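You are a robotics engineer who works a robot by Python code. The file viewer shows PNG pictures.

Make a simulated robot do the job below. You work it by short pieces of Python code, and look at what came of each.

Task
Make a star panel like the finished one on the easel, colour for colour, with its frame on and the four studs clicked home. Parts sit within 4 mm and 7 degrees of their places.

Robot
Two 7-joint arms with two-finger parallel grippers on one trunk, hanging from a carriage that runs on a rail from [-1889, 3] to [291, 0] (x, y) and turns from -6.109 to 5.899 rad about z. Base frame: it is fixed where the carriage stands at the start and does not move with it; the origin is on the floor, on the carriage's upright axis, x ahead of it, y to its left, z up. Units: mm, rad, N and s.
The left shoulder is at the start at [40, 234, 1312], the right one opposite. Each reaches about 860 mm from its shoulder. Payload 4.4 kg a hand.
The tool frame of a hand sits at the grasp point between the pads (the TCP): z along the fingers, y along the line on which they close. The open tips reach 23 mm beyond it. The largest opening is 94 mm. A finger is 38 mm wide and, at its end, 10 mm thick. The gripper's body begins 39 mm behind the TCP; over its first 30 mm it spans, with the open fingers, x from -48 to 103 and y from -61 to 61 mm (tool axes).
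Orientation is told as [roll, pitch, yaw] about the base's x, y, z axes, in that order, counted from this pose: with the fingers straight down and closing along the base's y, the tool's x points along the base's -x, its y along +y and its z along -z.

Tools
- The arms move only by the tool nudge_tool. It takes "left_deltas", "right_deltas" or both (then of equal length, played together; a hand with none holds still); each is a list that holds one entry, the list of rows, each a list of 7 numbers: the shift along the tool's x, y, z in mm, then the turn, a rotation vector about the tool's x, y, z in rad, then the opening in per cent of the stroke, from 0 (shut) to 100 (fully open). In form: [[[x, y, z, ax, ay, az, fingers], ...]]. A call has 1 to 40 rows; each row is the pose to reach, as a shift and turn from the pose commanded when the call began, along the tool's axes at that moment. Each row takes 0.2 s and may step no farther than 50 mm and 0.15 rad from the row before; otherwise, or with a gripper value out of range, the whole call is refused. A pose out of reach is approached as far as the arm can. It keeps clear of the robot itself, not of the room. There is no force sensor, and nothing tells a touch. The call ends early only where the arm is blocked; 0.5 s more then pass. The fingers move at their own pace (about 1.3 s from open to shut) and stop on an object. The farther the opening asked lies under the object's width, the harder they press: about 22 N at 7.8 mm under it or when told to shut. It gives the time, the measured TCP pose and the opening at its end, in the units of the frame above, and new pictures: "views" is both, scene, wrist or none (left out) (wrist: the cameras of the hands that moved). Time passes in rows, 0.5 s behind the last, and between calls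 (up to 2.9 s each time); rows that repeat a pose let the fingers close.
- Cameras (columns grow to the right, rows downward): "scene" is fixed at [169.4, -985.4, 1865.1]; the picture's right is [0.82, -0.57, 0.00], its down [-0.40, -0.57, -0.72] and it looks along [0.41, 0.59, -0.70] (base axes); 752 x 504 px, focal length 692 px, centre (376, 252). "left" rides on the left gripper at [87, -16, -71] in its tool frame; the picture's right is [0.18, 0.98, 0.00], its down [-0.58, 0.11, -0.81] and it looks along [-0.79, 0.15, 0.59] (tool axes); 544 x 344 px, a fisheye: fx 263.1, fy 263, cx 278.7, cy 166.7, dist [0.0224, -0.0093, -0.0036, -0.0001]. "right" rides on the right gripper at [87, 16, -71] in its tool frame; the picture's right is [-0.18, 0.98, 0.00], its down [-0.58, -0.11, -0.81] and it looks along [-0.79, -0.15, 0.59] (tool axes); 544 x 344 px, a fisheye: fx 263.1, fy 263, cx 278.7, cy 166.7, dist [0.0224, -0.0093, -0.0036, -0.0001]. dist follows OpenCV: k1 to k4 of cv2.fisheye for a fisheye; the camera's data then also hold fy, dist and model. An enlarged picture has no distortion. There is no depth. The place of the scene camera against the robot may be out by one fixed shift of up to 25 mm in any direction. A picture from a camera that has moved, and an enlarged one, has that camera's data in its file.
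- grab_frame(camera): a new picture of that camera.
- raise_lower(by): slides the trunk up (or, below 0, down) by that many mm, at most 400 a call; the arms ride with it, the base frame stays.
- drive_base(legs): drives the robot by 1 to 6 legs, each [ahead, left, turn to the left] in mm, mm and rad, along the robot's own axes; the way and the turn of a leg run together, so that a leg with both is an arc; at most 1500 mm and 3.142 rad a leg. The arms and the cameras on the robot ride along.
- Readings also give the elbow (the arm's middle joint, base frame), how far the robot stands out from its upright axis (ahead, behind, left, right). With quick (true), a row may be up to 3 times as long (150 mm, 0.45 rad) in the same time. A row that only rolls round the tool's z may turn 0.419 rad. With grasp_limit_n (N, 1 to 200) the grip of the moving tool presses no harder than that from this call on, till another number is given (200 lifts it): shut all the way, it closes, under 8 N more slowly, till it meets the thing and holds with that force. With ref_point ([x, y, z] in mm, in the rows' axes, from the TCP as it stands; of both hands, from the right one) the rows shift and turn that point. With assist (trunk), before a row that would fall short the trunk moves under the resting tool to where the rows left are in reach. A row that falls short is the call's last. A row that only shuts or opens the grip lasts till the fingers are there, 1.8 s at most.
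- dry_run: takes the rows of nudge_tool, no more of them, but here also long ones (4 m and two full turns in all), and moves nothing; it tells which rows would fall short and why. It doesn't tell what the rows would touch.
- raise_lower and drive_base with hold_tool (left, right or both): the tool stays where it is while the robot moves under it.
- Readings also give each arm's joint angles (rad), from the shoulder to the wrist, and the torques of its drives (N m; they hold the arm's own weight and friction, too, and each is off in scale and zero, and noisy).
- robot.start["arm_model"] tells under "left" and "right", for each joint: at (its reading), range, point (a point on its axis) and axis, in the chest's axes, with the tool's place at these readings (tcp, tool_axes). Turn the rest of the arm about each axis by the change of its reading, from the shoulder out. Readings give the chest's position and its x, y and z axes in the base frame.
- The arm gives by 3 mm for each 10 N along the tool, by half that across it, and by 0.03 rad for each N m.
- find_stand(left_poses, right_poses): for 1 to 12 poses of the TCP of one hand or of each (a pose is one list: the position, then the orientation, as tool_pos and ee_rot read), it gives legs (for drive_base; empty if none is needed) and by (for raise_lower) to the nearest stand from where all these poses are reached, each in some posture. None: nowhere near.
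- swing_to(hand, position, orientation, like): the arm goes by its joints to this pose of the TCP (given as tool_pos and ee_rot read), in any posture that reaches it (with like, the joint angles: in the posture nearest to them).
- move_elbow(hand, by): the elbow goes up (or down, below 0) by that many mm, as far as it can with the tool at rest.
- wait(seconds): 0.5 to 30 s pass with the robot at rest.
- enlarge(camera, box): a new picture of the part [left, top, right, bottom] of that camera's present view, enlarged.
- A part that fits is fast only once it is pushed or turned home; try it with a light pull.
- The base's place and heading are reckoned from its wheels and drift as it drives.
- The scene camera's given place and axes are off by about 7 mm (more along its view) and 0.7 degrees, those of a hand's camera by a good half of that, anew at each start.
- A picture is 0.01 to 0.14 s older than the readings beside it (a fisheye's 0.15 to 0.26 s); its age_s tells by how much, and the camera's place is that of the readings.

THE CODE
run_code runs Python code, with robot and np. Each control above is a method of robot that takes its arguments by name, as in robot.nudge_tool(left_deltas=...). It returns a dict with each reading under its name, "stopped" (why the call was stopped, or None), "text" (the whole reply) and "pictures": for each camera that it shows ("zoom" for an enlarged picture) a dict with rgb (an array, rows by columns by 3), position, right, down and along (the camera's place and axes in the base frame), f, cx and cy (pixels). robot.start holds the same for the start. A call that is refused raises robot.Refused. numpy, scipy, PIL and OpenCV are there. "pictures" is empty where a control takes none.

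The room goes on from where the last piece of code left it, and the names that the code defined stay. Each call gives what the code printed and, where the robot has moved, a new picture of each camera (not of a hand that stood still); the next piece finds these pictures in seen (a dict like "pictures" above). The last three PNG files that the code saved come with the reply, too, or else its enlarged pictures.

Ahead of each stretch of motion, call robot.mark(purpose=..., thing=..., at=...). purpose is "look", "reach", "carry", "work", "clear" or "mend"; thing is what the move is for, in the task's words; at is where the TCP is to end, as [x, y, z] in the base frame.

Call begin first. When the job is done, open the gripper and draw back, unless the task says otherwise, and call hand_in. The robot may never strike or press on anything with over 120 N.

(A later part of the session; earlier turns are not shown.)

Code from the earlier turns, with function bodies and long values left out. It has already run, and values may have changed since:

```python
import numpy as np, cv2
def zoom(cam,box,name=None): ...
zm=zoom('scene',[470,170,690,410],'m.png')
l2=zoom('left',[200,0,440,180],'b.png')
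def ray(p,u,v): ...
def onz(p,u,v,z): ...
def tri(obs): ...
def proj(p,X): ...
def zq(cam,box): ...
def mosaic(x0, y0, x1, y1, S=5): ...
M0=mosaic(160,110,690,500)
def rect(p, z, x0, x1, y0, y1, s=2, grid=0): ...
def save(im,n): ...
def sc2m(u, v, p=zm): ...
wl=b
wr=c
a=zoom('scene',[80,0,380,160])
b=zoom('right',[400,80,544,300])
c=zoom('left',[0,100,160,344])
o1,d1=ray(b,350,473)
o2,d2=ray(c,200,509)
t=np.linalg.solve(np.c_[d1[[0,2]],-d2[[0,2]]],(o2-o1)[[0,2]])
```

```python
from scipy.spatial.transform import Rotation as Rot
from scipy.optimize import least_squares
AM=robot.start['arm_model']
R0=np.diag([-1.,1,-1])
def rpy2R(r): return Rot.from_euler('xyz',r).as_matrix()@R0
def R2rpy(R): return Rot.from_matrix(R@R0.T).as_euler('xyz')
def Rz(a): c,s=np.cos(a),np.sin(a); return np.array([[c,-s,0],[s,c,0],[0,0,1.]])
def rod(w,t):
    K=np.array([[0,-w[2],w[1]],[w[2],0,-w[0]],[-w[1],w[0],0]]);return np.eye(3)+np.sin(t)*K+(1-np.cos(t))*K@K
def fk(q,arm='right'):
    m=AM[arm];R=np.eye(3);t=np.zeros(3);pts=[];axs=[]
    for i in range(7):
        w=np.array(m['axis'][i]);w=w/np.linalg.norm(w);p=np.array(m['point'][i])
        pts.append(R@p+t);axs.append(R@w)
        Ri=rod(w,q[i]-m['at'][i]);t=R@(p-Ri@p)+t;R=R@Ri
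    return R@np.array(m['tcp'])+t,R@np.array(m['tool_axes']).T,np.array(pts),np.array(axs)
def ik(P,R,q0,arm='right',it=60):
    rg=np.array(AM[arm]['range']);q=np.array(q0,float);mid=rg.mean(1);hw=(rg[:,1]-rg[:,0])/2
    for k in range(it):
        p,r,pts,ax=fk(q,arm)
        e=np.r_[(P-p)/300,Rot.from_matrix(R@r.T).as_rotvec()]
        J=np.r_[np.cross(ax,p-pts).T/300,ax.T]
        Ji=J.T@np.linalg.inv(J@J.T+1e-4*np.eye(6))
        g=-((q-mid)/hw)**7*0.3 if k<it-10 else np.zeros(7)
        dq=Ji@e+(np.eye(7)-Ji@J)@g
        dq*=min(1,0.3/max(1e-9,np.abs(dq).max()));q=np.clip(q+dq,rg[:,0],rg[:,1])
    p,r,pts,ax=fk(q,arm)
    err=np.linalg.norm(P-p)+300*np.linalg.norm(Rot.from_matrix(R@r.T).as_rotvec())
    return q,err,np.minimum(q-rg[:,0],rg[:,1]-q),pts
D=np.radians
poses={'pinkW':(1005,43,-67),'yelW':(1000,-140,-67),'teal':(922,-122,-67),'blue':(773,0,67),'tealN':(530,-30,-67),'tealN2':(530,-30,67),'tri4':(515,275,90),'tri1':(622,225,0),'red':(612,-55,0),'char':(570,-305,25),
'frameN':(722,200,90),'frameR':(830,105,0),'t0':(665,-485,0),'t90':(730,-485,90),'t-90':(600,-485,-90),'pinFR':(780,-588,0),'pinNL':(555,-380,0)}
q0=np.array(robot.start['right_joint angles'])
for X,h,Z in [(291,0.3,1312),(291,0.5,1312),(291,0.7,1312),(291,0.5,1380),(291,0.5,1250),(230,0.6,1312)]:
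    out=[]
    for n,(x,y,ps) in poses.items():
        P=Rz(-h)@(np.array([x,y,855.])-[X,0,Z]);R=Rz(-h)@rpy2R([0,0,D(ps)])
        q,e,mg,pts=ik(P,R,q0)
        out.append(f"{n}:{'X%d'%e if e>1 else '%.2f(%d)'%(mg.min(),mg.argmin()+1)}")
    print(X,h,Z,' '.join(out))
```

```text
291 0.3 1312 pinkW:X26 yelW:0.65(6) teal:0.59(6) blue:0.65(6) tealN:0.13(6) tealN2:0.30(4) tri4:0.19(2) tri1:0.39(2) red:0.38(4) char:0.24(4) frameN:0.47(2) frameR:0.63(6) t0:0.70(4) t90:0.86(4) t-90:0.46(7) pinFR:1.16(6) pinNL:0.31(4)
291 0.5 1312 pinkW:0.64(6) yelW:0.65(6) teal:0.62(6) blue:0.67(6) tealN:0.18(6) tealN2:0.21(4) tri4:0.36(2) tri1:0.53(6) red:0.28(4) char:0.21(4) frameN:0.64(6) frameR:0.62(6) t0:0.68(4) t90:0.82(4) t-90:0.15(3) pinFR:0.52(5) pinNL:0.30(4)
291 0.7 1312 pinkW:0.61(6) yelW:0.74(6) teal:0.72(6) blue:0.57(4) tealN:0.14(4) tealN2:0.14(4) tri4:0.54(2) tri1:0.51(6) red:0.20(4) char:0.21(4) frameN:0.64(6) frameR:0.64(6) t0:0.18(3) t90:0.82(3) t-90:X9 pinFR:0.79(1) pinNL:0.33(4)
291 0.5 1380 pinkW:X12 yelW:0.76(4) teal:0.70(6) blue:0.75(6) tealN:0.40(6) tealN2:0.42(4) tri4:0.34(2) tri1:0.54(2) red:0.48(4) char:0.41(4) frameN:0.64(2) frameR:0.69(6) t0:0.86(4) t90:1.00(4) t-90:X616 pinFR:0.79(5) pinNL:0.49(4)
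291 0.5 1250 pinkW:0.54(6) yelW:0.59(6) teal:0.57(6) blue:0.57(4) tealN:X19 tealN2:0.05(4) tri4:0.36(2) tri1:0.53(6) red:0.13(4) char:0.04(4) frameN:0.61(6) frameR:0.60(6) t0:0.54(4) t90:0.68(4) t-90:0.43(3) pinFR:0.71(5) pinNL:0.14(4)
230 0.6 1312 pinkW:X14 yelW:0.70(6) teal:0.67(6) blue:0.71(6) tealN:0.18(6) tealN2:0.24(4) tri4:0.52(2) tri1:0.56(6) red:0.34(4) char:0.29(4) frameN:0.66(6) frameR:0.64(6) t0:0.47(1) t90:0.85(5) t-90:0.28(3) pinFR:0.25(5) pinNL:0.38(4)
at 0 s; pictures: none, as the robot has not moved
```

```python
from scipy.ndimage import map_coordinates, gaussian_filter
C8,S8=np.cos(np.pi/8),np.sin(np.pi/8)
SZ={'sq':53.5,'rh':52.0,'tr':53.0,'h':16.0}
def poly(kind,s=None):
    s=s or SZ[kind]
    if kind=='sq': return np.array([[1,1],[-1,1],[-1,-1],[1,-1]])*s/2
    if kind=='rh': return np.array([[s*C8,0],[0,s*S8],[-s*C8,0],[0,-s*S8]])   # long axis = x
    if kind=='tr': k=s/np.sqrt(2); return np.array([[k/2,0],[-k/2,k],[-k/2,-k]]) # apex = +x, origin mid height
def P2(kind,x,y,a,s=None):
    return poly(kind,s)@Rz(a)[:2,:2].T+[x,y]
def prism_segs(V,zt,h,cam,vert=True,bottom=True):
    n=len(V);S=[];vis=[]
    for i in range(n):
        a,b=V[i],V[(i+1)%n];nr=np.array([b[1]-a[1],a[0]-b[0]]);nr=nr/np.linalg.norm(nr)
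        vis.append(nr@(cam[:2]-a)/np.linalg.norm(cam[:2]-a))
        S.append((np.r_[a,zt],np.r_[b,zt]))
    return S,vis
def tile_segs(V,zt,h,vis,bottom=True):
    n=len(V);S=[]
    for i in range(n):
        a,b=V[i],V[(i+1)%n];S.append((np.r_[a,zt],np.r_[b,zt]))
    if bottom:
      for i in range(n):
        a,b=V[i],V[(i+1)%n]
        if vis[i]>0.2: S.append((np.r_[a,zt-h],np.r_[b,zt-h]))
    return S
def visf(V,cam): return prism_segs(V,0,0,np.array(cam))[1]
def prep(p,sg=1.0):
    if '_g' not in p: p['_g']=[gaussian_filter(np.sqrt(p['rgb'][...,k].astype(np.float32)+8),sg) for k in range(3)]
    return p['_g']
def find_edges(p,segs,w,n=14,mask=None,lo=0.08,hi=0.92,thr=0.05):
    G=prep(p);Hh,Ww=G[0].shape;out=[]
    ts=np.arange(-w,w+.01,0.5)
    for k,(A,B) in enumerate(segs):
        fr=np.linspace(lo,hi,n);X=A+fr[:,None]*(B-A)
        if ((X-p['position'])@p['along']).min()<10: continue
        U=proj(p,X);U2=proj(p,X+(B-A)*1e-3);T=U2-U;T/=np.linalg.norm(T,axis=1)[:,None];N=np.c_[-T[:,1],T[:,0]]
        for j in range(n):
            u=U[j]
            if not(w+3<u[0]<Ww-w-3 and w+3<u[1]<Hh-w-3): continue
            if mask is not None and mask(X[j],u): continue
            pts=u[None,None]+ts[:,None,None]*N[j]+np.array([-2,-1,0,1,2.])[None,:,None]*T[j]
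            pr=np.stack([map_coordinates(g,[pts[...,1]-.5,pts[...,0]-.5],order=1).mean(1) for g in G],1)
            gr=np.linalg.norm(pr[2:]-pr[:-2],axis=1);gw=gr*(1-0.5*(ts[1:-1]/w)**2)
            i=gw.argmax()
            if i==0 or i==len(gr)-1 or gr[i]<thr: continue
            den=gr[i-1]-2*gr[i]+gr[i+1];d=np.clip(0.5*(gr[i-1]-gr[i+1])/den,-1,1) if den<0 else 0
            out.append((k,fr[j],u+(ts[i+1]+0.5*d)*N[j],N[j],gr[i]))
    return out
def eres(p,segs,E):
    if not E: return np.zeros(0)
    X=np.array([segs[k][0]+f*(segs[k][1]-segs[k][0]) for k,f,_,_,_ in E])
    return ((proj(p,X)-np.array([e[2] for e in E]))*np.array([e[3] for e in E])).sum(1)
def fit(p,segf,x0,ws=(12,6,3),n=14,mask=None,prior=None,thr=0.05):
    x=np.array(x0,float)
    for w in ws:
        E=find_edges(p,segf(x),w,n,mask,thr=thr)
        f=lambda x:np.r_[eres(p,segf(x),E),(prior(x) if prior else [])]
        r=least_squares(f,x,loss='cauchy',f_scale=max(0.6,w/6),x_scale='jac');x=r.x
    res=eres(p,segf(x),E)
    return x,E,res
def draw(p,segs,E=None,im=None,col=(0,255,0)):
    im=p['rgb'].copy() if im is None else im
    for A,B in segs:
        if min((A-p['position'])@p['along'],(B-p['position'])@p['along'])<10: continue
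        U=proj(p,A+np.linspace(0,1,8)[:,None]*(B-A))-.5
        cv2.polylines(im,[np.round(U*16).astype(np.int32)],False,col,1,cv2.LINE_AA,4)
    for e in E or []: cv2.circle(im,tuple(np.round((e[2]-.5)*16).astype(int)),20,(255,0,255),-1,cv2.LINE_AA,4)
    return im
def px2w(c,r): return 1100-r/1.4,400-c/1.4
init={'pinkW':('rh',498,141,90,0),'yelW':('rh',763,146,75,0),'teal1':('rh',731,248,90,1),'blue1':('rh',731,350,90,1),'blue2':('rh',559,452,90,1),'pink1':('rh',559,553,90,1),'yel1':('rh',732,553,90,1),'tealN':('rh',595,790,105,0),
'tri1':('tr',236,667,90,1),'tri2':('tr',324,667,90,1),'tri3':('tr',412,667,90,1),'tri4':('tr',172,806,8,0),'char1':('sq',499,658,0,1),'red1':('sq',634,677,0,1),'red2':('sq',779,694,35,1),'charN':('sq',987,747,24,0)}
T={};im=M0['rgb'].copy()
for nme,(k,c,r,a,mat) in init.items():
    x,y=px2w(c,r);zt=834.5 if mat else 830.5
    o=M0['position'];x,y,_=o+(np.array([x,y,833])-o)*(zt-o[2])/(833-o[2])
    vis=visf(P2(k,x,y,D(a)),o)
    sf=lambda v:tile_segs(P2(k,v[0],v[1],v[2],v[3]),zt,v[4],vis)
    v,E,res=fit(M0,sf,[x,y,D(a),SZ[k],15],ws=(9,6,4,3))
    T[nme]=dict(k=k,x=v[0],y=v[1],a=v[2],z=zt,mat=mat)
    print(nme,v[:2].round(1),np.degrees(v[2]).round(1),v[3:].round(2),len(E),np.median(np.abs(res)).round(2))
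    draw(M0,sf(v),None,im)
save(im[150:1350,50:1650],'a.png')
```

```text
pinkW [1001.7   47.7] 88.0 [52.99 15.22] 84 0.14
yelW [ 998.3 -142.5] 74.4 [53.09 18.06] 66 0.17
teal1 [ 921.8 -122.9] 90.2 [53.59 14.23] 84 0.09
blue1 [ 849.3 -123.4] 90.1 [53.4  15.03] 84 0.09
blue2 [ 7.763e+02 -7.000e-01] 90.1 [53.32 15.04] 70 0.08
pink1 [704.   -1.2] 90.1 [53.45 14.02] 70 0.07
yel1 [ 704.4 -124.2] 90.1 [53.43 15.35] 70 0.1
tealN [534.6 -24.4] 101.0 [53.39 14.88] 65 0.07
tri1 [623.2 229.8] 90.4 [53.5  14.35] 56 0.07
tri2 [623.4 167.1] 90.4 [53.33 14.41] 56 0.08
tri3 [623.6 104.4] 90.4 [53.26 14.4 ] 56 0.09
tri4 [526.9 281.1] 10.7 [53.1  14.06] 68 0.11
char1 [629.5  42.5] -0.8 [53.75 14.91] 81 0.11
red1 [616.1 -53.9] 0.3 [54.   14.78] 84 0.11
red2 [ 604.4 -156.2] 35.7 [53.94 14.85] 84 0.18
charN [ 568.  -302.7] 24.2 [53.82 14.67] 84 0.11
at 0 s; pictures: a.png
```

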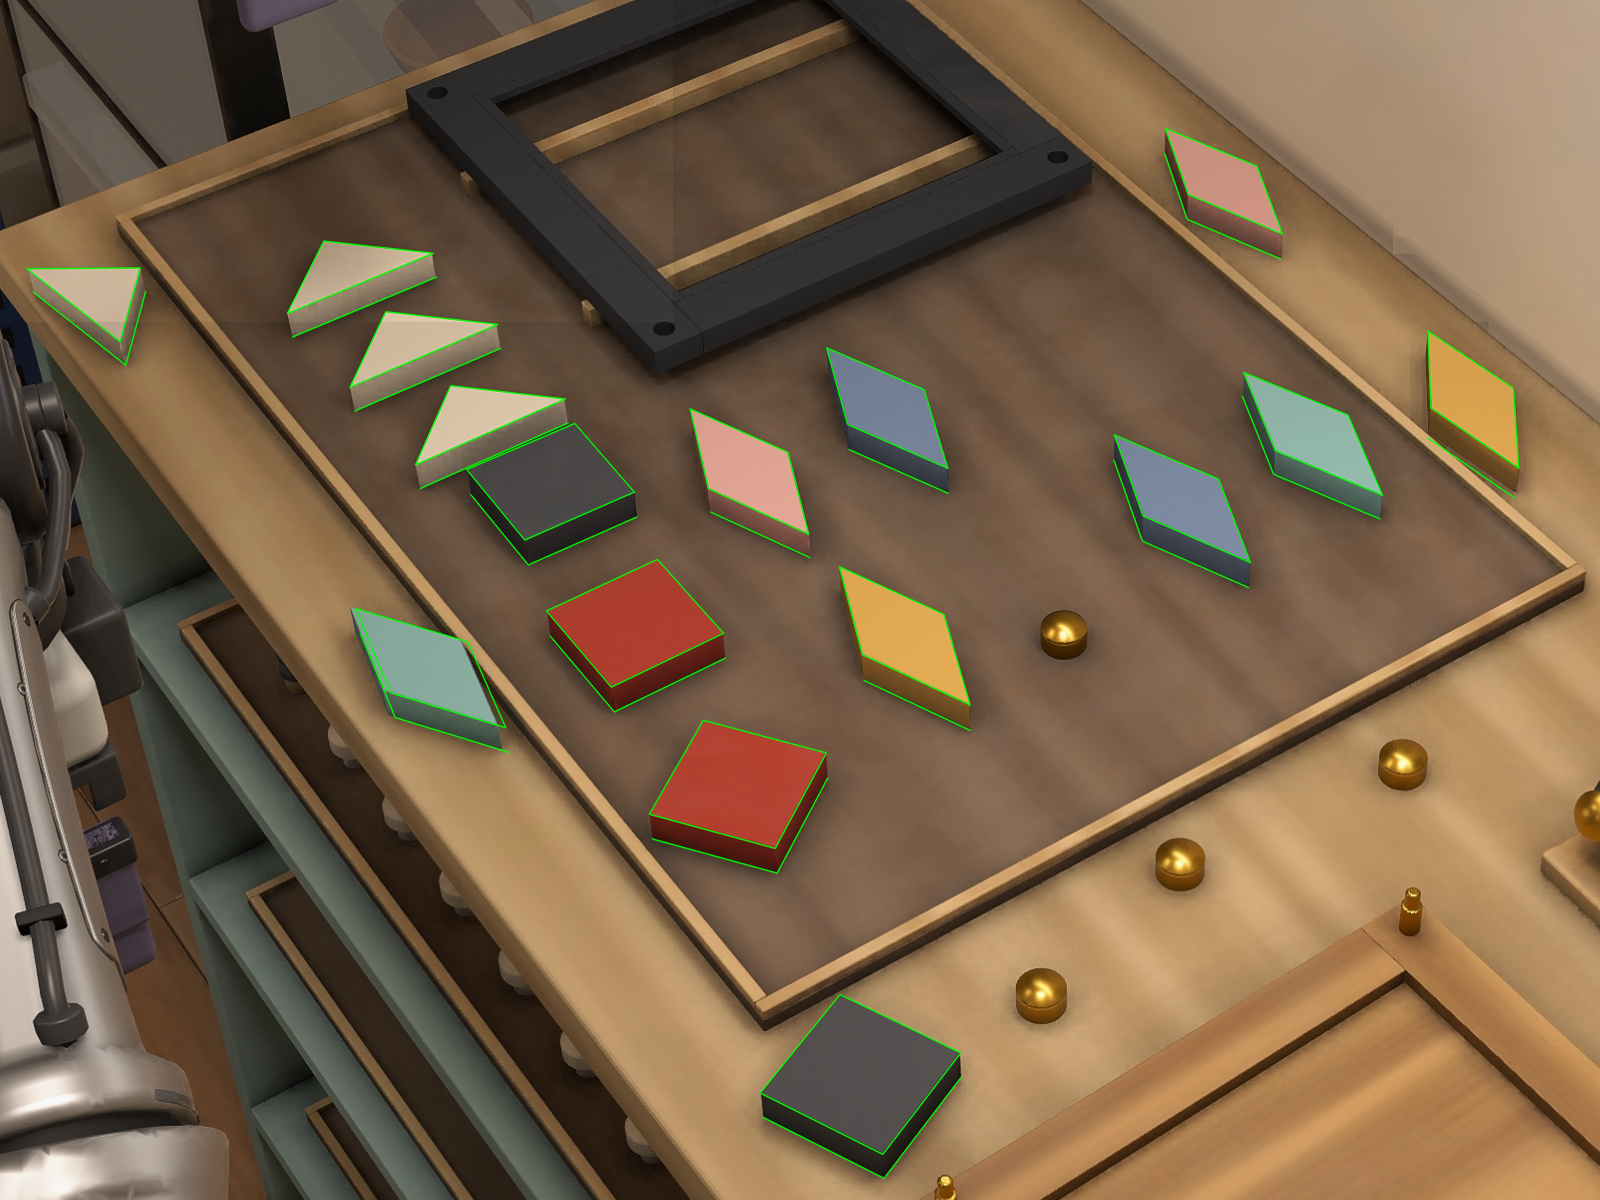

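```python
np.set_printoptions(suppress=True,precision=2,linewidth=150)
SZ.update(sq=53.8,rh=53.3,tr=53.0,h=15.0)
o=M0['position']
for nme in ['tealN']:
    t=T[nme];vis=visf(P2('rh',t['x'],t['y'],t['a']),o)
    sf=lambda v:tile_segs(P2('rh',v[0],v[1],v[2]),t['z'],15,vis)
    v,E,res=fit(M0,sf,[531,-24,D(100)],ws=(9,6,4,3));t.update(x=v[0],y=v[1],a=v[2]);print(v,len(E),np.median(abs(res)))
def sqV(x,y,a,s): return P2('sq',x,y,a,s)
def ring(V,z,idx=range(4)): return [(np.r_[V[i],z],np.r_[V[(i+1)%4],z]) for i in idx]
# poly sq order: edge0:+y side, edge1:-x side, edge2:-y side, edge3:+x side
ZT=815.5
def tsf(v):
    x,y,a,si,so,hr,ht=v
    Vi,Vo=sqV(x,y,a,si),sqV(x,y,a,so);z=ZT+ht
    return ring(Vi,z)+ring(Vo,z)+ring(Vi,z-hr,[0,3])+ring(Vo,ZT,[1,2])
v,E,res=fit(M0,tsf,[668,-484,D(-2),187,241,7,20],ws=(14,9,5,3),n=30);print('tray',v,np.degrees(v[2]),len(E),np.median(abs(res)))
trayS=v.copy()
im=draw(M0,tsf(v),E);save(im[1000:1950,900:2000],'a.png')
def fsf(v):
    x,y,a,si,so,hl,ht=v
    Vi,Vo=sqV(x,y,a,si),sqV(x,y,a,so);z=852
    return ring(Vi,z)+ring(Vo,z)+ring(Vi,z-hl,[0,3])+ring(Vo,z-ht,[1,2])
v,E,res=fit(M0,fsf,[821,192,0,176,241,5,14],ws=(14,9,5,3),n=30,thr=0.02);print('frame',v,np.degrees(v[2]),len(E),np.median(abs(res)))
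frameS=v.copy()
im=draw(M0,fsf(v),E);save(im[50:600,400:1200],'b.png')
```

```text
[532.91 -21.69   1.76] 70 0.1559344269274693
tray [ 669.04 -484.      0.04  189.98  242.4     7.3    23.53] 2.2198822509805587 359 0.2138074194332319
frame [821.73 190.27   0.   172.64 241.86   0.16  16.02] 0.2845911152771308 325 0.4260419659220527
at 0 s; pictures: a.png, b.png
```

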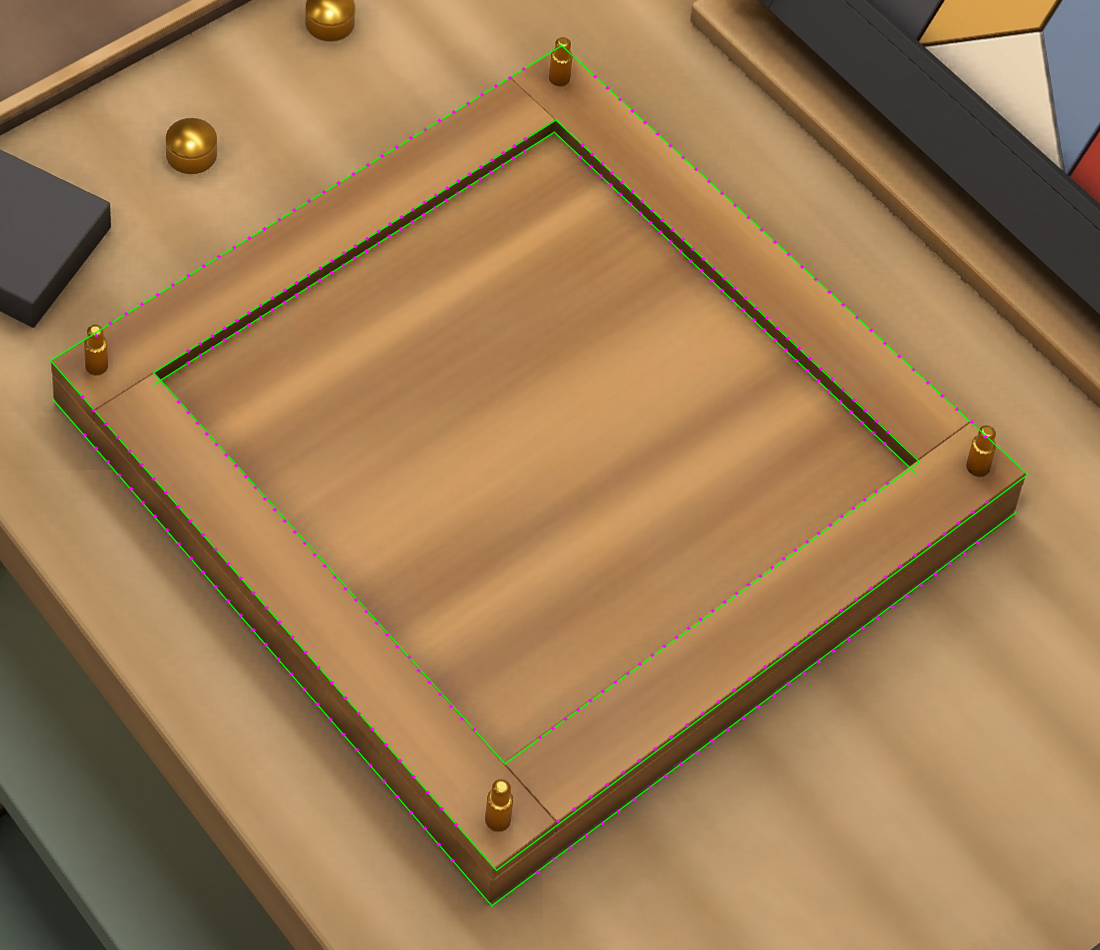

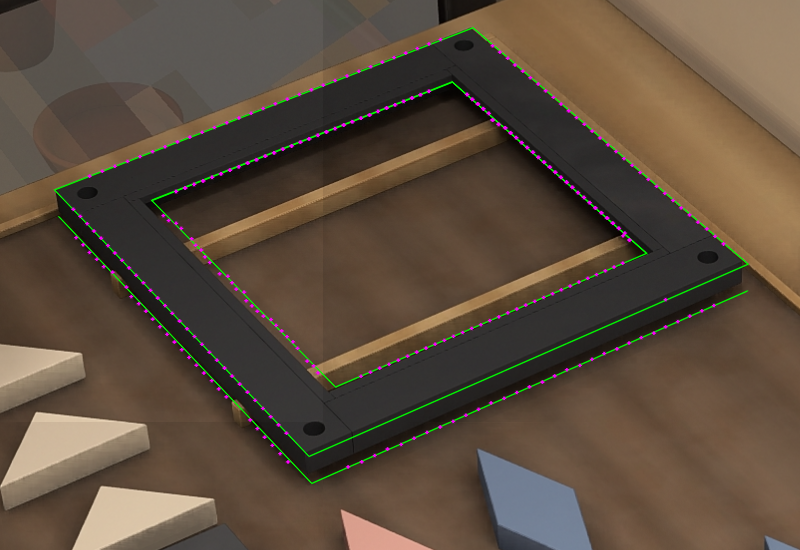

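```python
print('cab',tri([(a,180,171),(wl,421,103)]),tri([(a,325,330),(wl,286,77)]))
for n,u,w_ in [('BL',(201,280),(181,42)),('TL',(321,76),(157,154)),('BR',(377,441),(46,24)),('TR',(524,229),(5,143))]:
    print(n,tri([(zm,*u),(c,*w_)]))
print('sign',tri([(zm,365,26),(c,178,175)]))
X,h,Z=288,0.45,1312
def chk(x,y,ps,z=850,q=q0,tilt=0):
    P=Rz(-h)@(np.array([x,y,z*1.])-[X,0,Z]);R=Rz(-h)@rpy2R([0,D(tilt),D(ps)])
    q,e,mg,pts=ik(P,R,q);return f"{'X%d'%e if e>1 else '%.2f(%d)'%(mg.min(),mg.argmin()+1)} el{(Rz(h)@pts[3]+[X,0,Z]).round()}"
for n,t in T.items(): print(n,[ (ps,chk(t['x'],t['y'],ps)) for ps in {'rh':[67],'sq':[0,90],'tr':[0,90,180]}[t['k']]])
for xy,ps in [((620,-465),135),((716,-503),135),((595,-484),-90),((595,-484),90),((669,-410),180),((669,-560),0)]: print(xy,ps,chk(*xy,ps,865))
```

```text
Traceback (most recent call last):
  File "code14", line 2, in <module>
    print('cab',tri([(a,180,171),(wl,421,103)]),tri([(a,325,330),(wl,286,77)]))
                ~~~^^^^^^^^^^^^^^^^^^^^^^^^^^^^
  File "code4", line 18, in tri
    o,d=ray(p,u,v);M=np.eye(3)-np.outer(d,d);A+=M;b+=M@o;R.append((M,o))
        ~~~^^^^^^^
  File "code4", line 3, in ray
    if p.get('model')=='fisheye':
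       ^^^^^
AttributeError: 'int' object has no attribute 'get'
at 0 s; pictures: none, as the robot has not moved
```

```python
sa=zq('scene',[80,0,380,160]);lc=zq('left',[0,100,160,344])
print('cab',tri([(sa,180,171),(wl,421,103)]),tri([(sa,325,330),(wl,286,77)]))
for n,u,w_ in [('BL',(201,280),(181,42)),('TL',(321,76),(157,154)),('BR',(377,441),(46,24)),('TR',(524,229),(5,143))]:
    print(n,tri([(zm,*u),(lc,*w_)]))
print('sign',tri([(zm,365,26),(lc,178,175)]))
STAND=(288,0.45,1312)
def chk(x,y,ps,z=850,q=q0,tilt=0):
    X,h,Z=STAND
    P=Rz(-h)@(np.array([x,y,z*1.])-[X,0,Z]);R=Rz(-h)@rpy2R([0,D(tilt),D(ps)])
    q,e,mg,pts=ik(P,R,q);return f"{'X%d'%e if e>1 else '%.2f(%d)'%(mg.min(),mg.argmin()+1)} el{(Rz(h)@pts[3]+[X,0,Z]).round()}"
for n,t in T.items(): print(n,[ (ps,chk(t['x'],t['y'],ps)) for ps in {'rh':[67],'sq':[0,90],'tr':[0,90,180]}[t['k']]])
for xy,ps in [((620,-465),135),((716,-503),135),((595,-484),-90),((595,-484),90),((669,-410),180),((669,-560),0)]: print(xy,ps,chk(*xy,ps,865))
```

```text
cab (array([634.4, 737.5, 918.4]), [0.9, 0.9]) (array([676.6, 497.6, 834.9]), [2.2, 2.2])
BL (array([ 848.7, -388.9,  872.4]), [0.1, 0.1])
TL (array([ 959.9, -385. , 1061.6]), [2.2, 2.2])
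BR (array([ 848.7, -604.5,  871.3]), [1.7, 1.7])
TR (array([ 955.5, -604.1, 1061.1]), [0.4, 0.4])
sign (array([1015.9, -375.8, 1084.9]), [2.7, 2.7])
pinkW [(67, '0.49(4) el[ 746. -119. 1131.]')]
yelW [(67, '0.75(6) el[ 734. -299. 1125.]')]
teal1 [(67, '0.75(6) el[ 713. -348. 1125.]')]
blue1 [(67, '0.75(6) el[ 691. -385. 1127.]')]
blue2 [(67, '0.67(6) el[ 717. -309. 1105.]')]
pink1 [(67, '0.58(4) el[ 707. -317. 1096.]')]
yel1 [(67, '0.45(4) el[ 655. -427. 1126.]')]
tealN [(67, '0.27(4) el[ 668. -317. 1052.]')]
tri1 [(0, '0.53(2) el[ 690.  -86. 1067.]'), (90, '0.53(2) el[ 703.  -79. 1085.]'), (180, '0.53(2) el[ 707.  -76. 1092.]')]
tri2 [(0, '0.53(6) el[ 703. -146. 1063.]'), (90, '0.59(6) el[ 718. -138. 1082.]'), (180, '0.62(6) el[ 723. -135. 1090.]')]
tri3 [(0, '0.52(6) el[ 704. -209. 1060.]'), (90, '0.58(6) el[ 721. -200. 1080.]'), (180, '0.61(6) el[ 727. -196. 1088.]')]
tri4 [(0, '0.32(2) el[ 638.  -24. 1053.]'), (90, '0.32(2) el[ 653.  -15. 1071.]'), (180, '0.32(2) el[ 655.  -13. 1075.]')]
char1 [(0, '0.51(4) el[ 695. -274. 1062.]'), (90, '0.51(4) el[ 713. -266. 1081.]')]
red1 [(0, '0.33(4) el[ 651. -374. 1071.]'), (90, '0.33(4) el[ 674. -366. 1089.]')]
red2 [(0, '0.23(4) el[ 598. -466. 1118.]'), (90, '0.23(4) el[ 623. -459. 1134.]')]
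charN [(0, '0.23(4) el[ 590. -526. 1250.]'), (90, '0.23(4) el[ 593. -525. 1251.]')]
(620, -465) 135 0.54(4) el[ 603. -523. 1348.]
(716, -503) 135 0.82(4) el[ 605. -523. 1334.]
(595, -484) -90 0.35(3) el[ 529. -554. 1340.]
(595, -484) 90 0.54(4) el[ 596. -526. 1351.]
(669, -410) 180 0.51(4) el[ 602. -525. 1326.]
(669, -560) 0 0.39(1) el[ 643. -499. 1347.]
at 0 s; pictures: 043_zoom.png, 044_zoom.png
```

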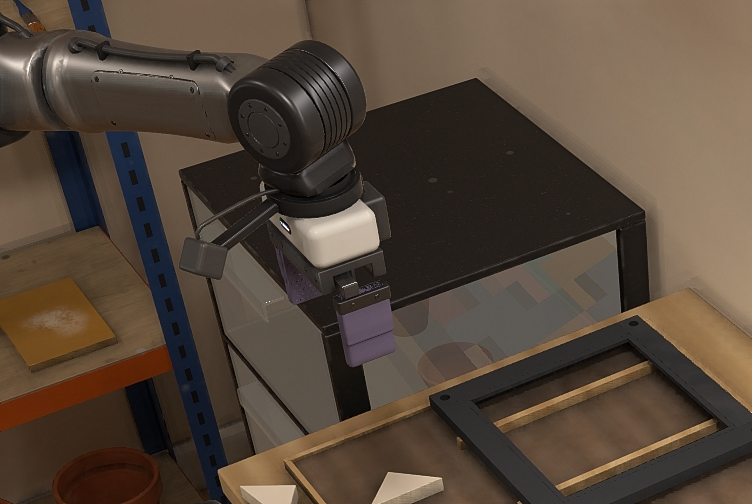

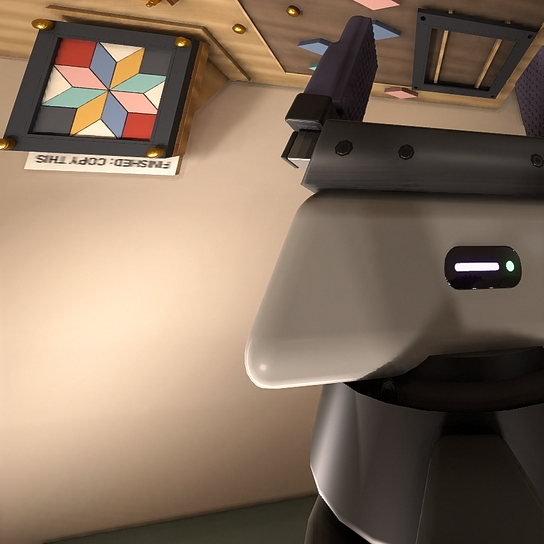

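```python
shelfR0=b; 
robot.mark(purpose="reach",thing="blue rhombus tile",at=[660,-70,1065])
r=robot.drive_base(legs=[[287,0,0],[0,0,0.45]])
print(r['text'])
ST=r
```

```text
clock: 3.4
left_tool_pos: [738.3, 338.8, 1131.9]
left_ee_rot: [0.001, 0.001, 0.442]
left_gripper_width: 93.7
left_joint angles: [1.381, 0.501, -1.347, 1.63, 1.41, -1.709, 1.1]
left_joint torques: [18.13, 0.68, 8.45, 0.77, -0.21, -0.1, 0.12]
left_elbow: [464.7, 511.7, 1253.7]
right_tool_pos: [660.3, -73.5, 1064.8]
right_ee_rot: [-0.003, 0.001, 0.442]
right_gripper_width: 94.1
right_joint angles: [0.611, 0.906, -0.82, 2.51, 1.171, -1.941, 1.311]
right_joint torques: [9.22, 6.89, 6.03, 3.35, -0.03, 0.16, 0.05]
right_elbow: [689.5, -382.2, 1119.9]
trunk travel left (down, up): [-529.0, 241.0]
robot x, y, heading: [287.3, 1.2, 0.439]
stands out: [604.0, 94.0, 462.0, 594.0]
chest position: [286.0, -0.1, 1312.5]
chest axes: [[0.9045, 0.4265, 0.0], [-0.4265, 0.9045, -0.0002], [-0.0001, 0.0002, 1.0]]
at 3 s; pictures: scene, right, left
```

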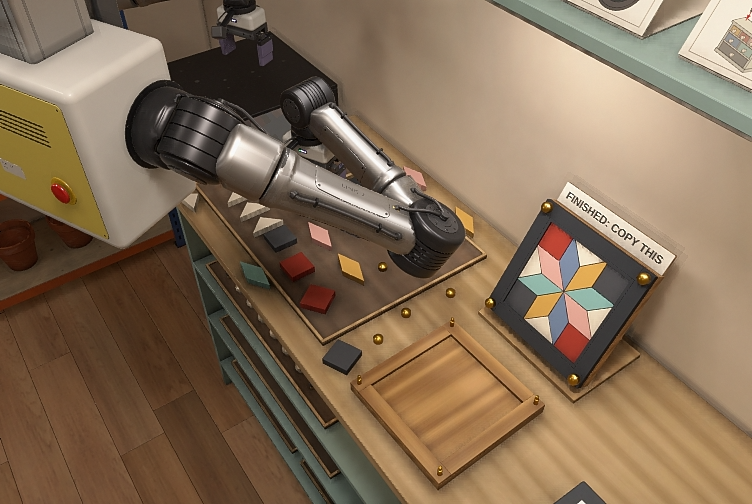

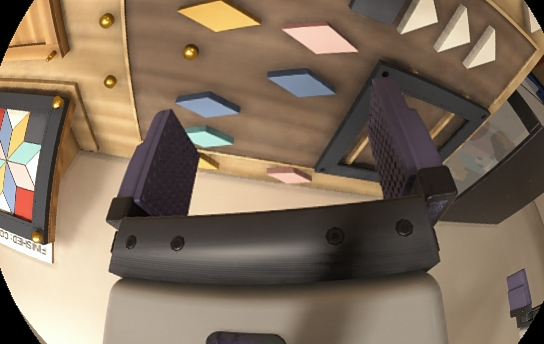

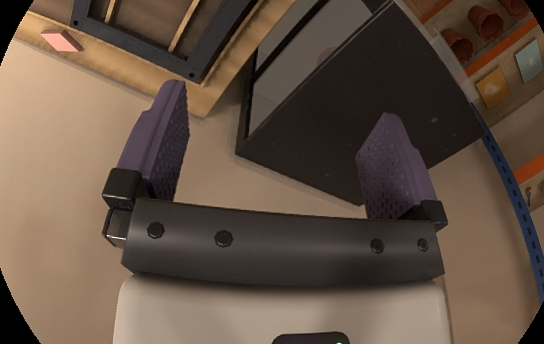

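```python
w1=zq('left',[300,100,544,344]);save(np.clip(w1['rgb']*1.5,0,255).astype(np.uint8),'a.png')
w2=zq('left',[0,100,160,344]);save(np.clip(w2['rgb']*1.2,0,255).astype(np.uint8),'b.png')
w3=zq('left',[150,40,310,200]);save(np.clip(w3['rgb']*1.5,0,255).astype(np.uint8),'c.png')
```

```text
at 3 s; pictures: a.png, b.png, c.png
```

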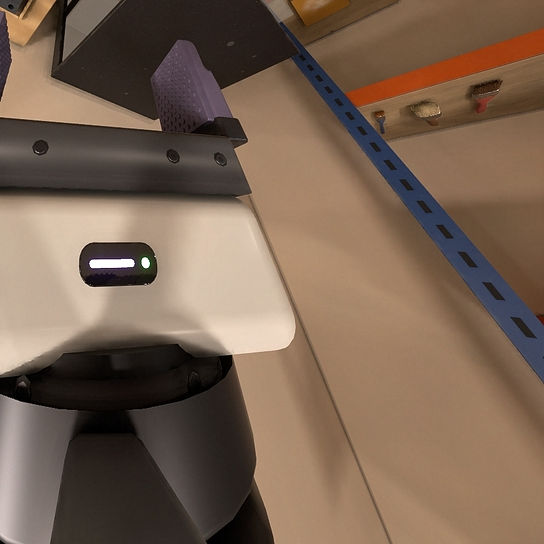

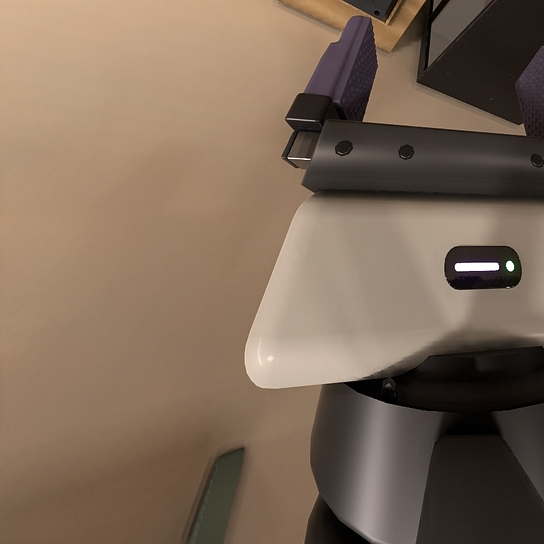

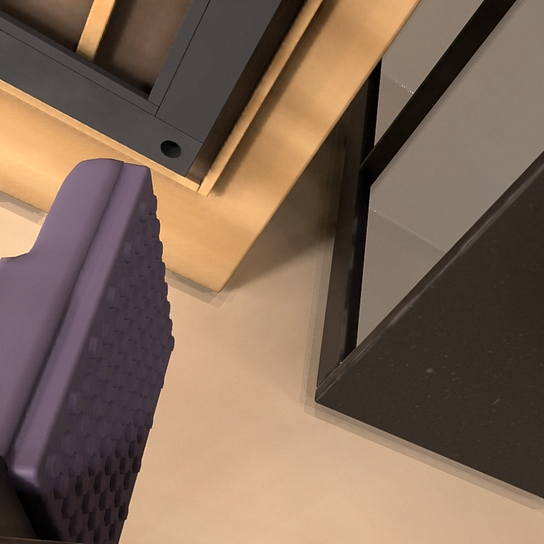

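```python
o1,d1=ray(w1,340,417);o2,d2=ray(wl,450,252);print(np.degrees(np.arctan2(d1[1],d1[0])))
t=np.linalg.solve(np.c_[d1[:2],-d2[:2]],(o2-o1)[:2]);print('corner',o1+d1*t[0])
print('shelf end',tri([(w2,245,447),(shelfR0,409,378)]),tri([(w2,217,456),(shelfR0,416,378)]))
print('table corner',tri([(w3,219,291),(sa,688,288),(l2,264,492)]))
print('cab corner',tri([(w3,317,400),(sa,645,212)]), tri([(w1,158,119),(sa,477,79)]))
w4=zq('left',[90,260,130,300]);save(np.clip(w4['rgb']*1.2,0,255).astype(np.uint8),'a.png')
w5=zq('left',[180,90,240,150]);save(np.clip(w5['rgb']*1.2,0,255).astype(np.uint8),'b.png')
w6=zq('right',[0,100,200,344]);save(np.clip(w6['rgb']*1.0,0,255).astype(np.uint8),'c.png')
```

```text
70.55791702095354
corner [1042.32 1350.48 1558.67]
shelf end (array([1092. ,  341.6, 1362.4]), [2.1, 2.1]) (array([1033.9,  316.7, 1343.4]), [1.2, 1.2])
table corner (array([1044.6,  371.2,  819.5]), [3.4, 4.8, 4.7])
cab corner (array([1044.2,  454.6,  871.4]), [3.8, 3.8]) (array([1070. ,  894.5,  840.7]), [5.8, 5.8])
at 3 s; pictures: a.png, b.png, c.png
```

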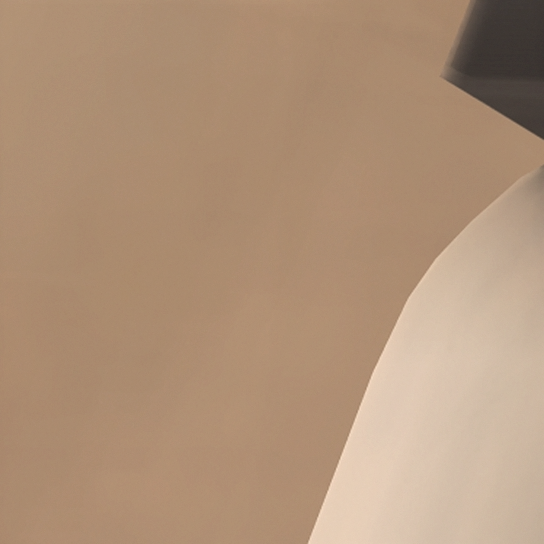

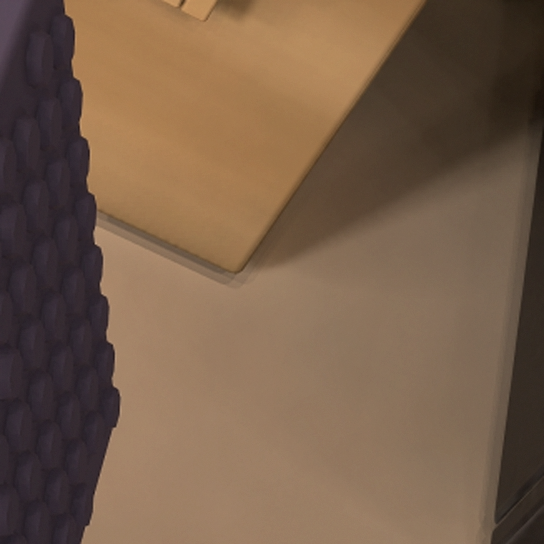

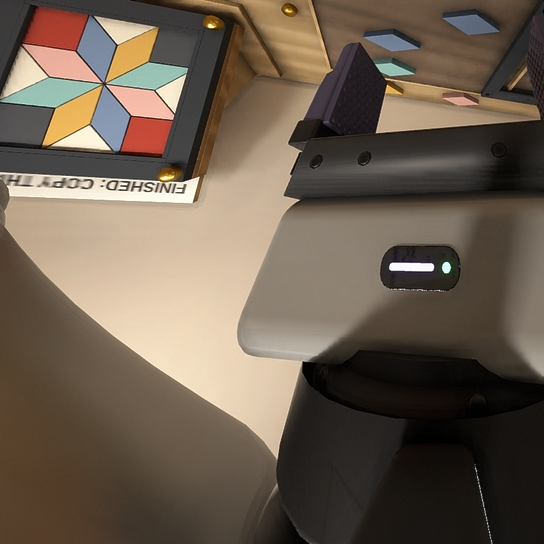

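```python
CAL=np.zeros(6)  # camera correction: shift, rotvec, in camera axes (right,down,along)
def corr(p,cal=None):
    cal=CAL if cal is None else cal
    A=np.c_[p['right0'],p['down0'],p['along0']]
    U,_,Vt=np.linalg.svd(A);A=U@Vt
    B=A@Rot.from_rotvec(cal[3:]).as_matrix()
    q=dict(p);q.update(position=p['pos0']+A@cal[:3],right=B[:,0],down=B[:,1],along=B[:,2]);return q
def wrap(p):
    p=dict(p);p.update(pos0=np.array(p['position']),right0=np.array(p['right']),down0=np.array(p['down']),along0=np.array(p['along']))
    prep(p);return corr(p)
def pose(arm='right'): return np.array(ST[arm+'_tool_pos']),rpy2R(ST[arm+'_ee_rot'])
def fish(): return wrap(robot.grab_frame(camera='right')['pictures']['right'])
def look(X,F,pad=8):
    U=proj(F,X);b=np.r_[U.min(0)-pad,U.max(0)+pad]
    b=np.clip(b,0,[544,344,544,344]).round().astype(int)
    if b[2]-b[0]<20 or b[3]-b[1]<8: return None
    p=wrap(zq('right',b));p['tcp'],p['R']=pose();p['open']=ST['right_gripper_width'];return p
def occl(p,X,margin=2.0):
    # True where the sight line to X passes a finger or the body
    R=p['R'];c=R.T@(p['position']-p['tcp']);x=(np.atleast_2d(X)-p['tcp'])@R;w=p['open']/2
    out=np.zeros(len(x),bool)
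    for lo,hi in [([-19,w,-40],[19,w+10,23]),([-19,-w-10,-40],[19,-w,23]),([-19,w,-40],[19,w+14,8]),([-19,-w-14,-40],[19,-w,8]),([-31,-61,-200],[31,61,-39]),([-22,w,-45],[22,w+16,-27]),([-22,-w-16,-45],[22,-w,-27])]:
        lo=np.array(lo)-margin;hi=np.array(hi)+margin;d=x-c
        t1=(lo-c)/d;t2=(hi-c)/d;tn=np.minimum(t1,t2).max(1);tf=np.maximum(t1,t2).min(1)
        out|=(tn<tf)&(tn<1)&(tf>0)
    return out
def omask(p,m=2.0): return lambda X,u: occl(p,X,m)[0]
def tV(t): return P2(t['k'],t['x'],t['y'],t['a'])
def tpts(t,g=0):
    V=tV(t);V=V+(V-V.mean(0))/np.linalg.norm(V-V.mean(0),axis=1)[:,None]*g
    return np.r_[np.c_[V,np.full(len(V),t['z'])],np.c_[V,np.full(len(V),t['z']-15)]]
OBS=[]
def fit_tile(p,t,ws=(30,14,6,3),freez=False,bottom=True):
    vis=visf(tV(t),p['position'])
    sf=lambda v:tile_segs(P2(t['k'],v[0],v[1],v[2]),v[3] if freez else t['z'],SZ['h'],vis,bottom)
    v,E,res=fit(p,sf,[t['x'],t['y'],t['a']]+([t['z']] if freez else []),ws=ws,mask=omask(p))
    return v,E,res,sf(v),vis
def sheet(ims,n=3,sz=400):
    ims=[cv2.resize(i,(sz,sz),interpolation=cv2.INTER_AREA) for i in ims]
    while len(ims)%n: ims.append(np.zeros((sz,sz,3),np.uint8))
    return np.vstack([np.hstack(ims[i:i+n]) for i in range(0,len(ims),n)])
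def survey(names,ws=(30,14,6,3),keep=True,show='a.png',freez=False):
    F=fish();ims=[];out={}
    for n in names:
        t=T[n];p=look(tpts(t,10),F)
        if p is None: print(n,'out of view');continue
        v,E,res,sg,vis=fit_tile(p,t,ws,freez)
        print(n,'d',(v[:2]-[t['x'],t['y']]),'da %.2f'%np.degrees(v[2]-t['a']),v[3:]-t['z'] if freez else '',len(E),'res %.2f'%np.median(abs(res)),'f %d'%p['f'])
        ims.append(draw(p,sg,E));out[n]=v
        if keep: OBS.append(dict(n=n,p=p,E=[e for e,r_ in zip(E,res) if abs(r_)<2.5],vis=vis,view=VIEW))
    if show and ims: save(sheet(ims,min(3,len(ims)),500),show)
    return out
VIEW=0
s0=survey(['yel1','pink1','blue1','blue2','tri1','tri2','tri3','char1','pinkW'])
```

```text
yel1 d [-0.72 -6.18] da 1.36  54 res 1.11 f 1021
pink1 d [ 0.55 -6.06] da -2.05  60 res 1.18 f 1147
blue1 d [  1.96 -11.82] da -0.14  57 res 0.59 f 1391
blue2 d [ 1.32 -5.52] da -0.34  56 res 0.26 f 1373
tri1 d [-2.77  8.05] da -0.76  43 res 0.27 f 910
tri2 d [0.44 4.72] da -0.81  42 res 0.27 f 1020
tri3 d [-3.93  1.39] da -0.74  37 res 0.25 f 1206
char1 d [-1.55 -2.04] da -0.53  39 res 0.08 f 1077
pinkW d [ 6.49 -5.68] da 0.75  69 res 0.84 f 2022
at 3 s; pictures: a.png
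```

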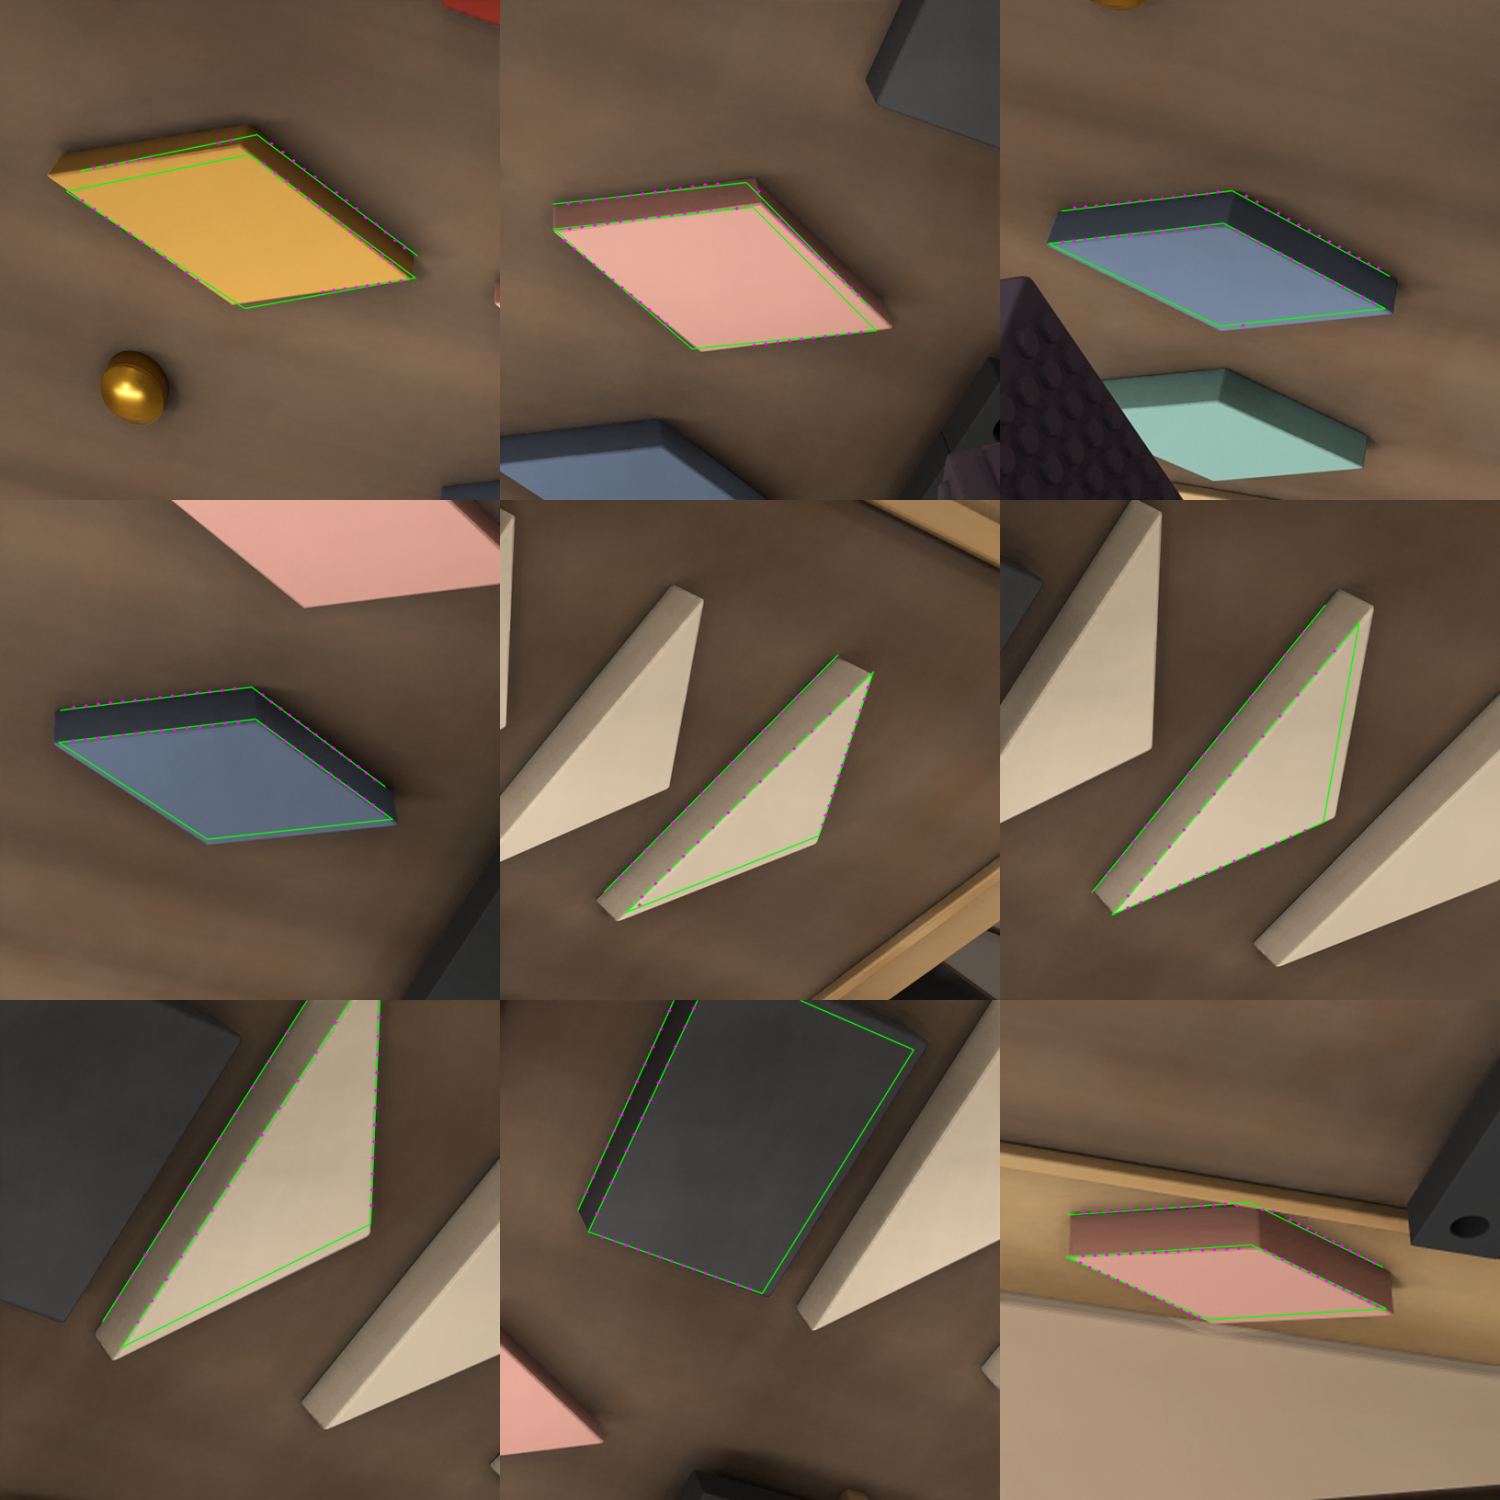

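```python
def seg_top(p,X0,tol=0.55):
    G=np.stack(prep(p),-1);u=proj(p,X0)[0].astype(int)
    c0=np.median(G[u[1]-4:u[1]+5,u[0]-4:u[0]+5].reshape(-1,3),0)
    gm=np.sqrt(sum(np.gradient(gaussian_filter(G[...,k],0.8))[0]**2+np.gradient(gaussian_filter(G[...,k],0.8))[1]**2 for k in range(3)))
    m=((np.linalg.norm(G-c0,axis=2)<2.5*tol)&(gm<0.11)).astype(np.uint8)
    m=cv2.morphologyEx(m,cv2.MORPH_OPEN,np.ones((5,5),np.uint8))
    n,lab=cv2.connectedComponents(m,connectivity=4);l=np.bincount(lab[u[1]-4:u[1]+5,u[0]-4:u[0]+5].ravel(),minlength=2)[1:].argmax()+1
    m=cv2.dilate((lab==l).astype(np.uint8),np.ones((5,5),np.uint8))
    cs,_=cv2.findContours(m,cv2.RETR_EXTERNAL,cv2.CHAIN_APPROX_NONE);cn=max(cs,key=len)[:,0].astype(float)+.5
    Hh,Ww=m.shape
    return cn[(cn.min(1)>4)&(cn[:,0]<Ww-4)&(cn[:,1]<Hh-4)]
def backz(p,U,z):
    d=(U[:,:1]-p['cx'])/p['f']*p['right']+(U[:,1:]-p['cy'])/p['f']*p['down']+p['along']
    return p['position']+d*((z-p['position'][2])/d[:,2:])
def sdist(V,Q):
    e=np.roll(V,-1,0)-V;nr=np.c_[e[:,1],-e[:,0]];nr/=np.linalg.norm(nr,axis=1)[:,None]
    return ((Q[:,None,:]-V[None])*nr[None]).sum(2).max(1)
def coarse(p,t,freez=True):
    U=seg_top(p,np.r_[tV(t).mean(0),t['z']])[::3]
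    U=U[~occl(p,backz(p,U,t['z']),2.5)]
    f=lambda v:np.r_[sdist(P2(t['k'],*v[:3]),backz(p,U,v[3])[:,:2]),(v[3]-t['z'])*(0.02 if freez else 30)]
    v=np.array([t['x'],t['y'],t['a'],t['z']])
    for fs in (3,0.5): v=least_squares(f,v,loss='cauchy',f_scale=fs,x_scale=[1,1,.02,1]).x
    return v
def fit_tile(p,t,ws=(5,3),freez=False,bottom=True,co=True):
    t=dict(t)
    if co:
        v=coarse(p,t,freez);t.update(x=v[0],y=v[1],a=v[2],z=v[3] if freez else t['z'])
    vis=visf(tV(t),p['position'])
    sf=lambda v:tile_segs(P2(t['k'],v[0],v[1],v[2]),v[3] if freez else t['z'],SZ['h'],vis,False)
    v,E,res=fit(p,sf,[t['x'],t['y'],t['a']]+([t['z']] if freez else []),ws=ws,mask=omask(p))
    return v,E,res,sf(v),vis
OBS=[]
s0=survey(['yel1','pink1','blue1','blue2','tri1','tri2','tri3','char1','pinkW'],ws=(5,3),freez=True)
```

```text
yel1 d [-4.42 -8.27] da -0.52 [7.22] 51 res 0.06 f 1021
pink1 d [-3.72 -6.36] da -0.54 [8.96] 53 res 0.08 f 1147
blue1 d [ -3.48 -10.05] da -0.60 [7.48] 43 res 0.08 f 1391
blue2 d [-2.35 -7.01] da -0.58 [7.51] 52 res 0.08 f 1373
tri1 d [-3.27 -8.92] da -0.78 [16.17] 42 res 0.05 f 910
tri2 d [-2.38  0.72] da -1.04 [6.18] 36 res 0.26 f 1020
tri3 d [-2.73  0.26] da -0.80 [3.95] 28 res 0.06 f 1206
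char1 d [-4.53 -6.11] da -0.68 [11.6] 46 res 0.34 f 1077
pinkW d [-7.34 -8.33] da -0.81 [10.56] 56 res 0.17 f 2022
at 3 s; pictures: a.png
```

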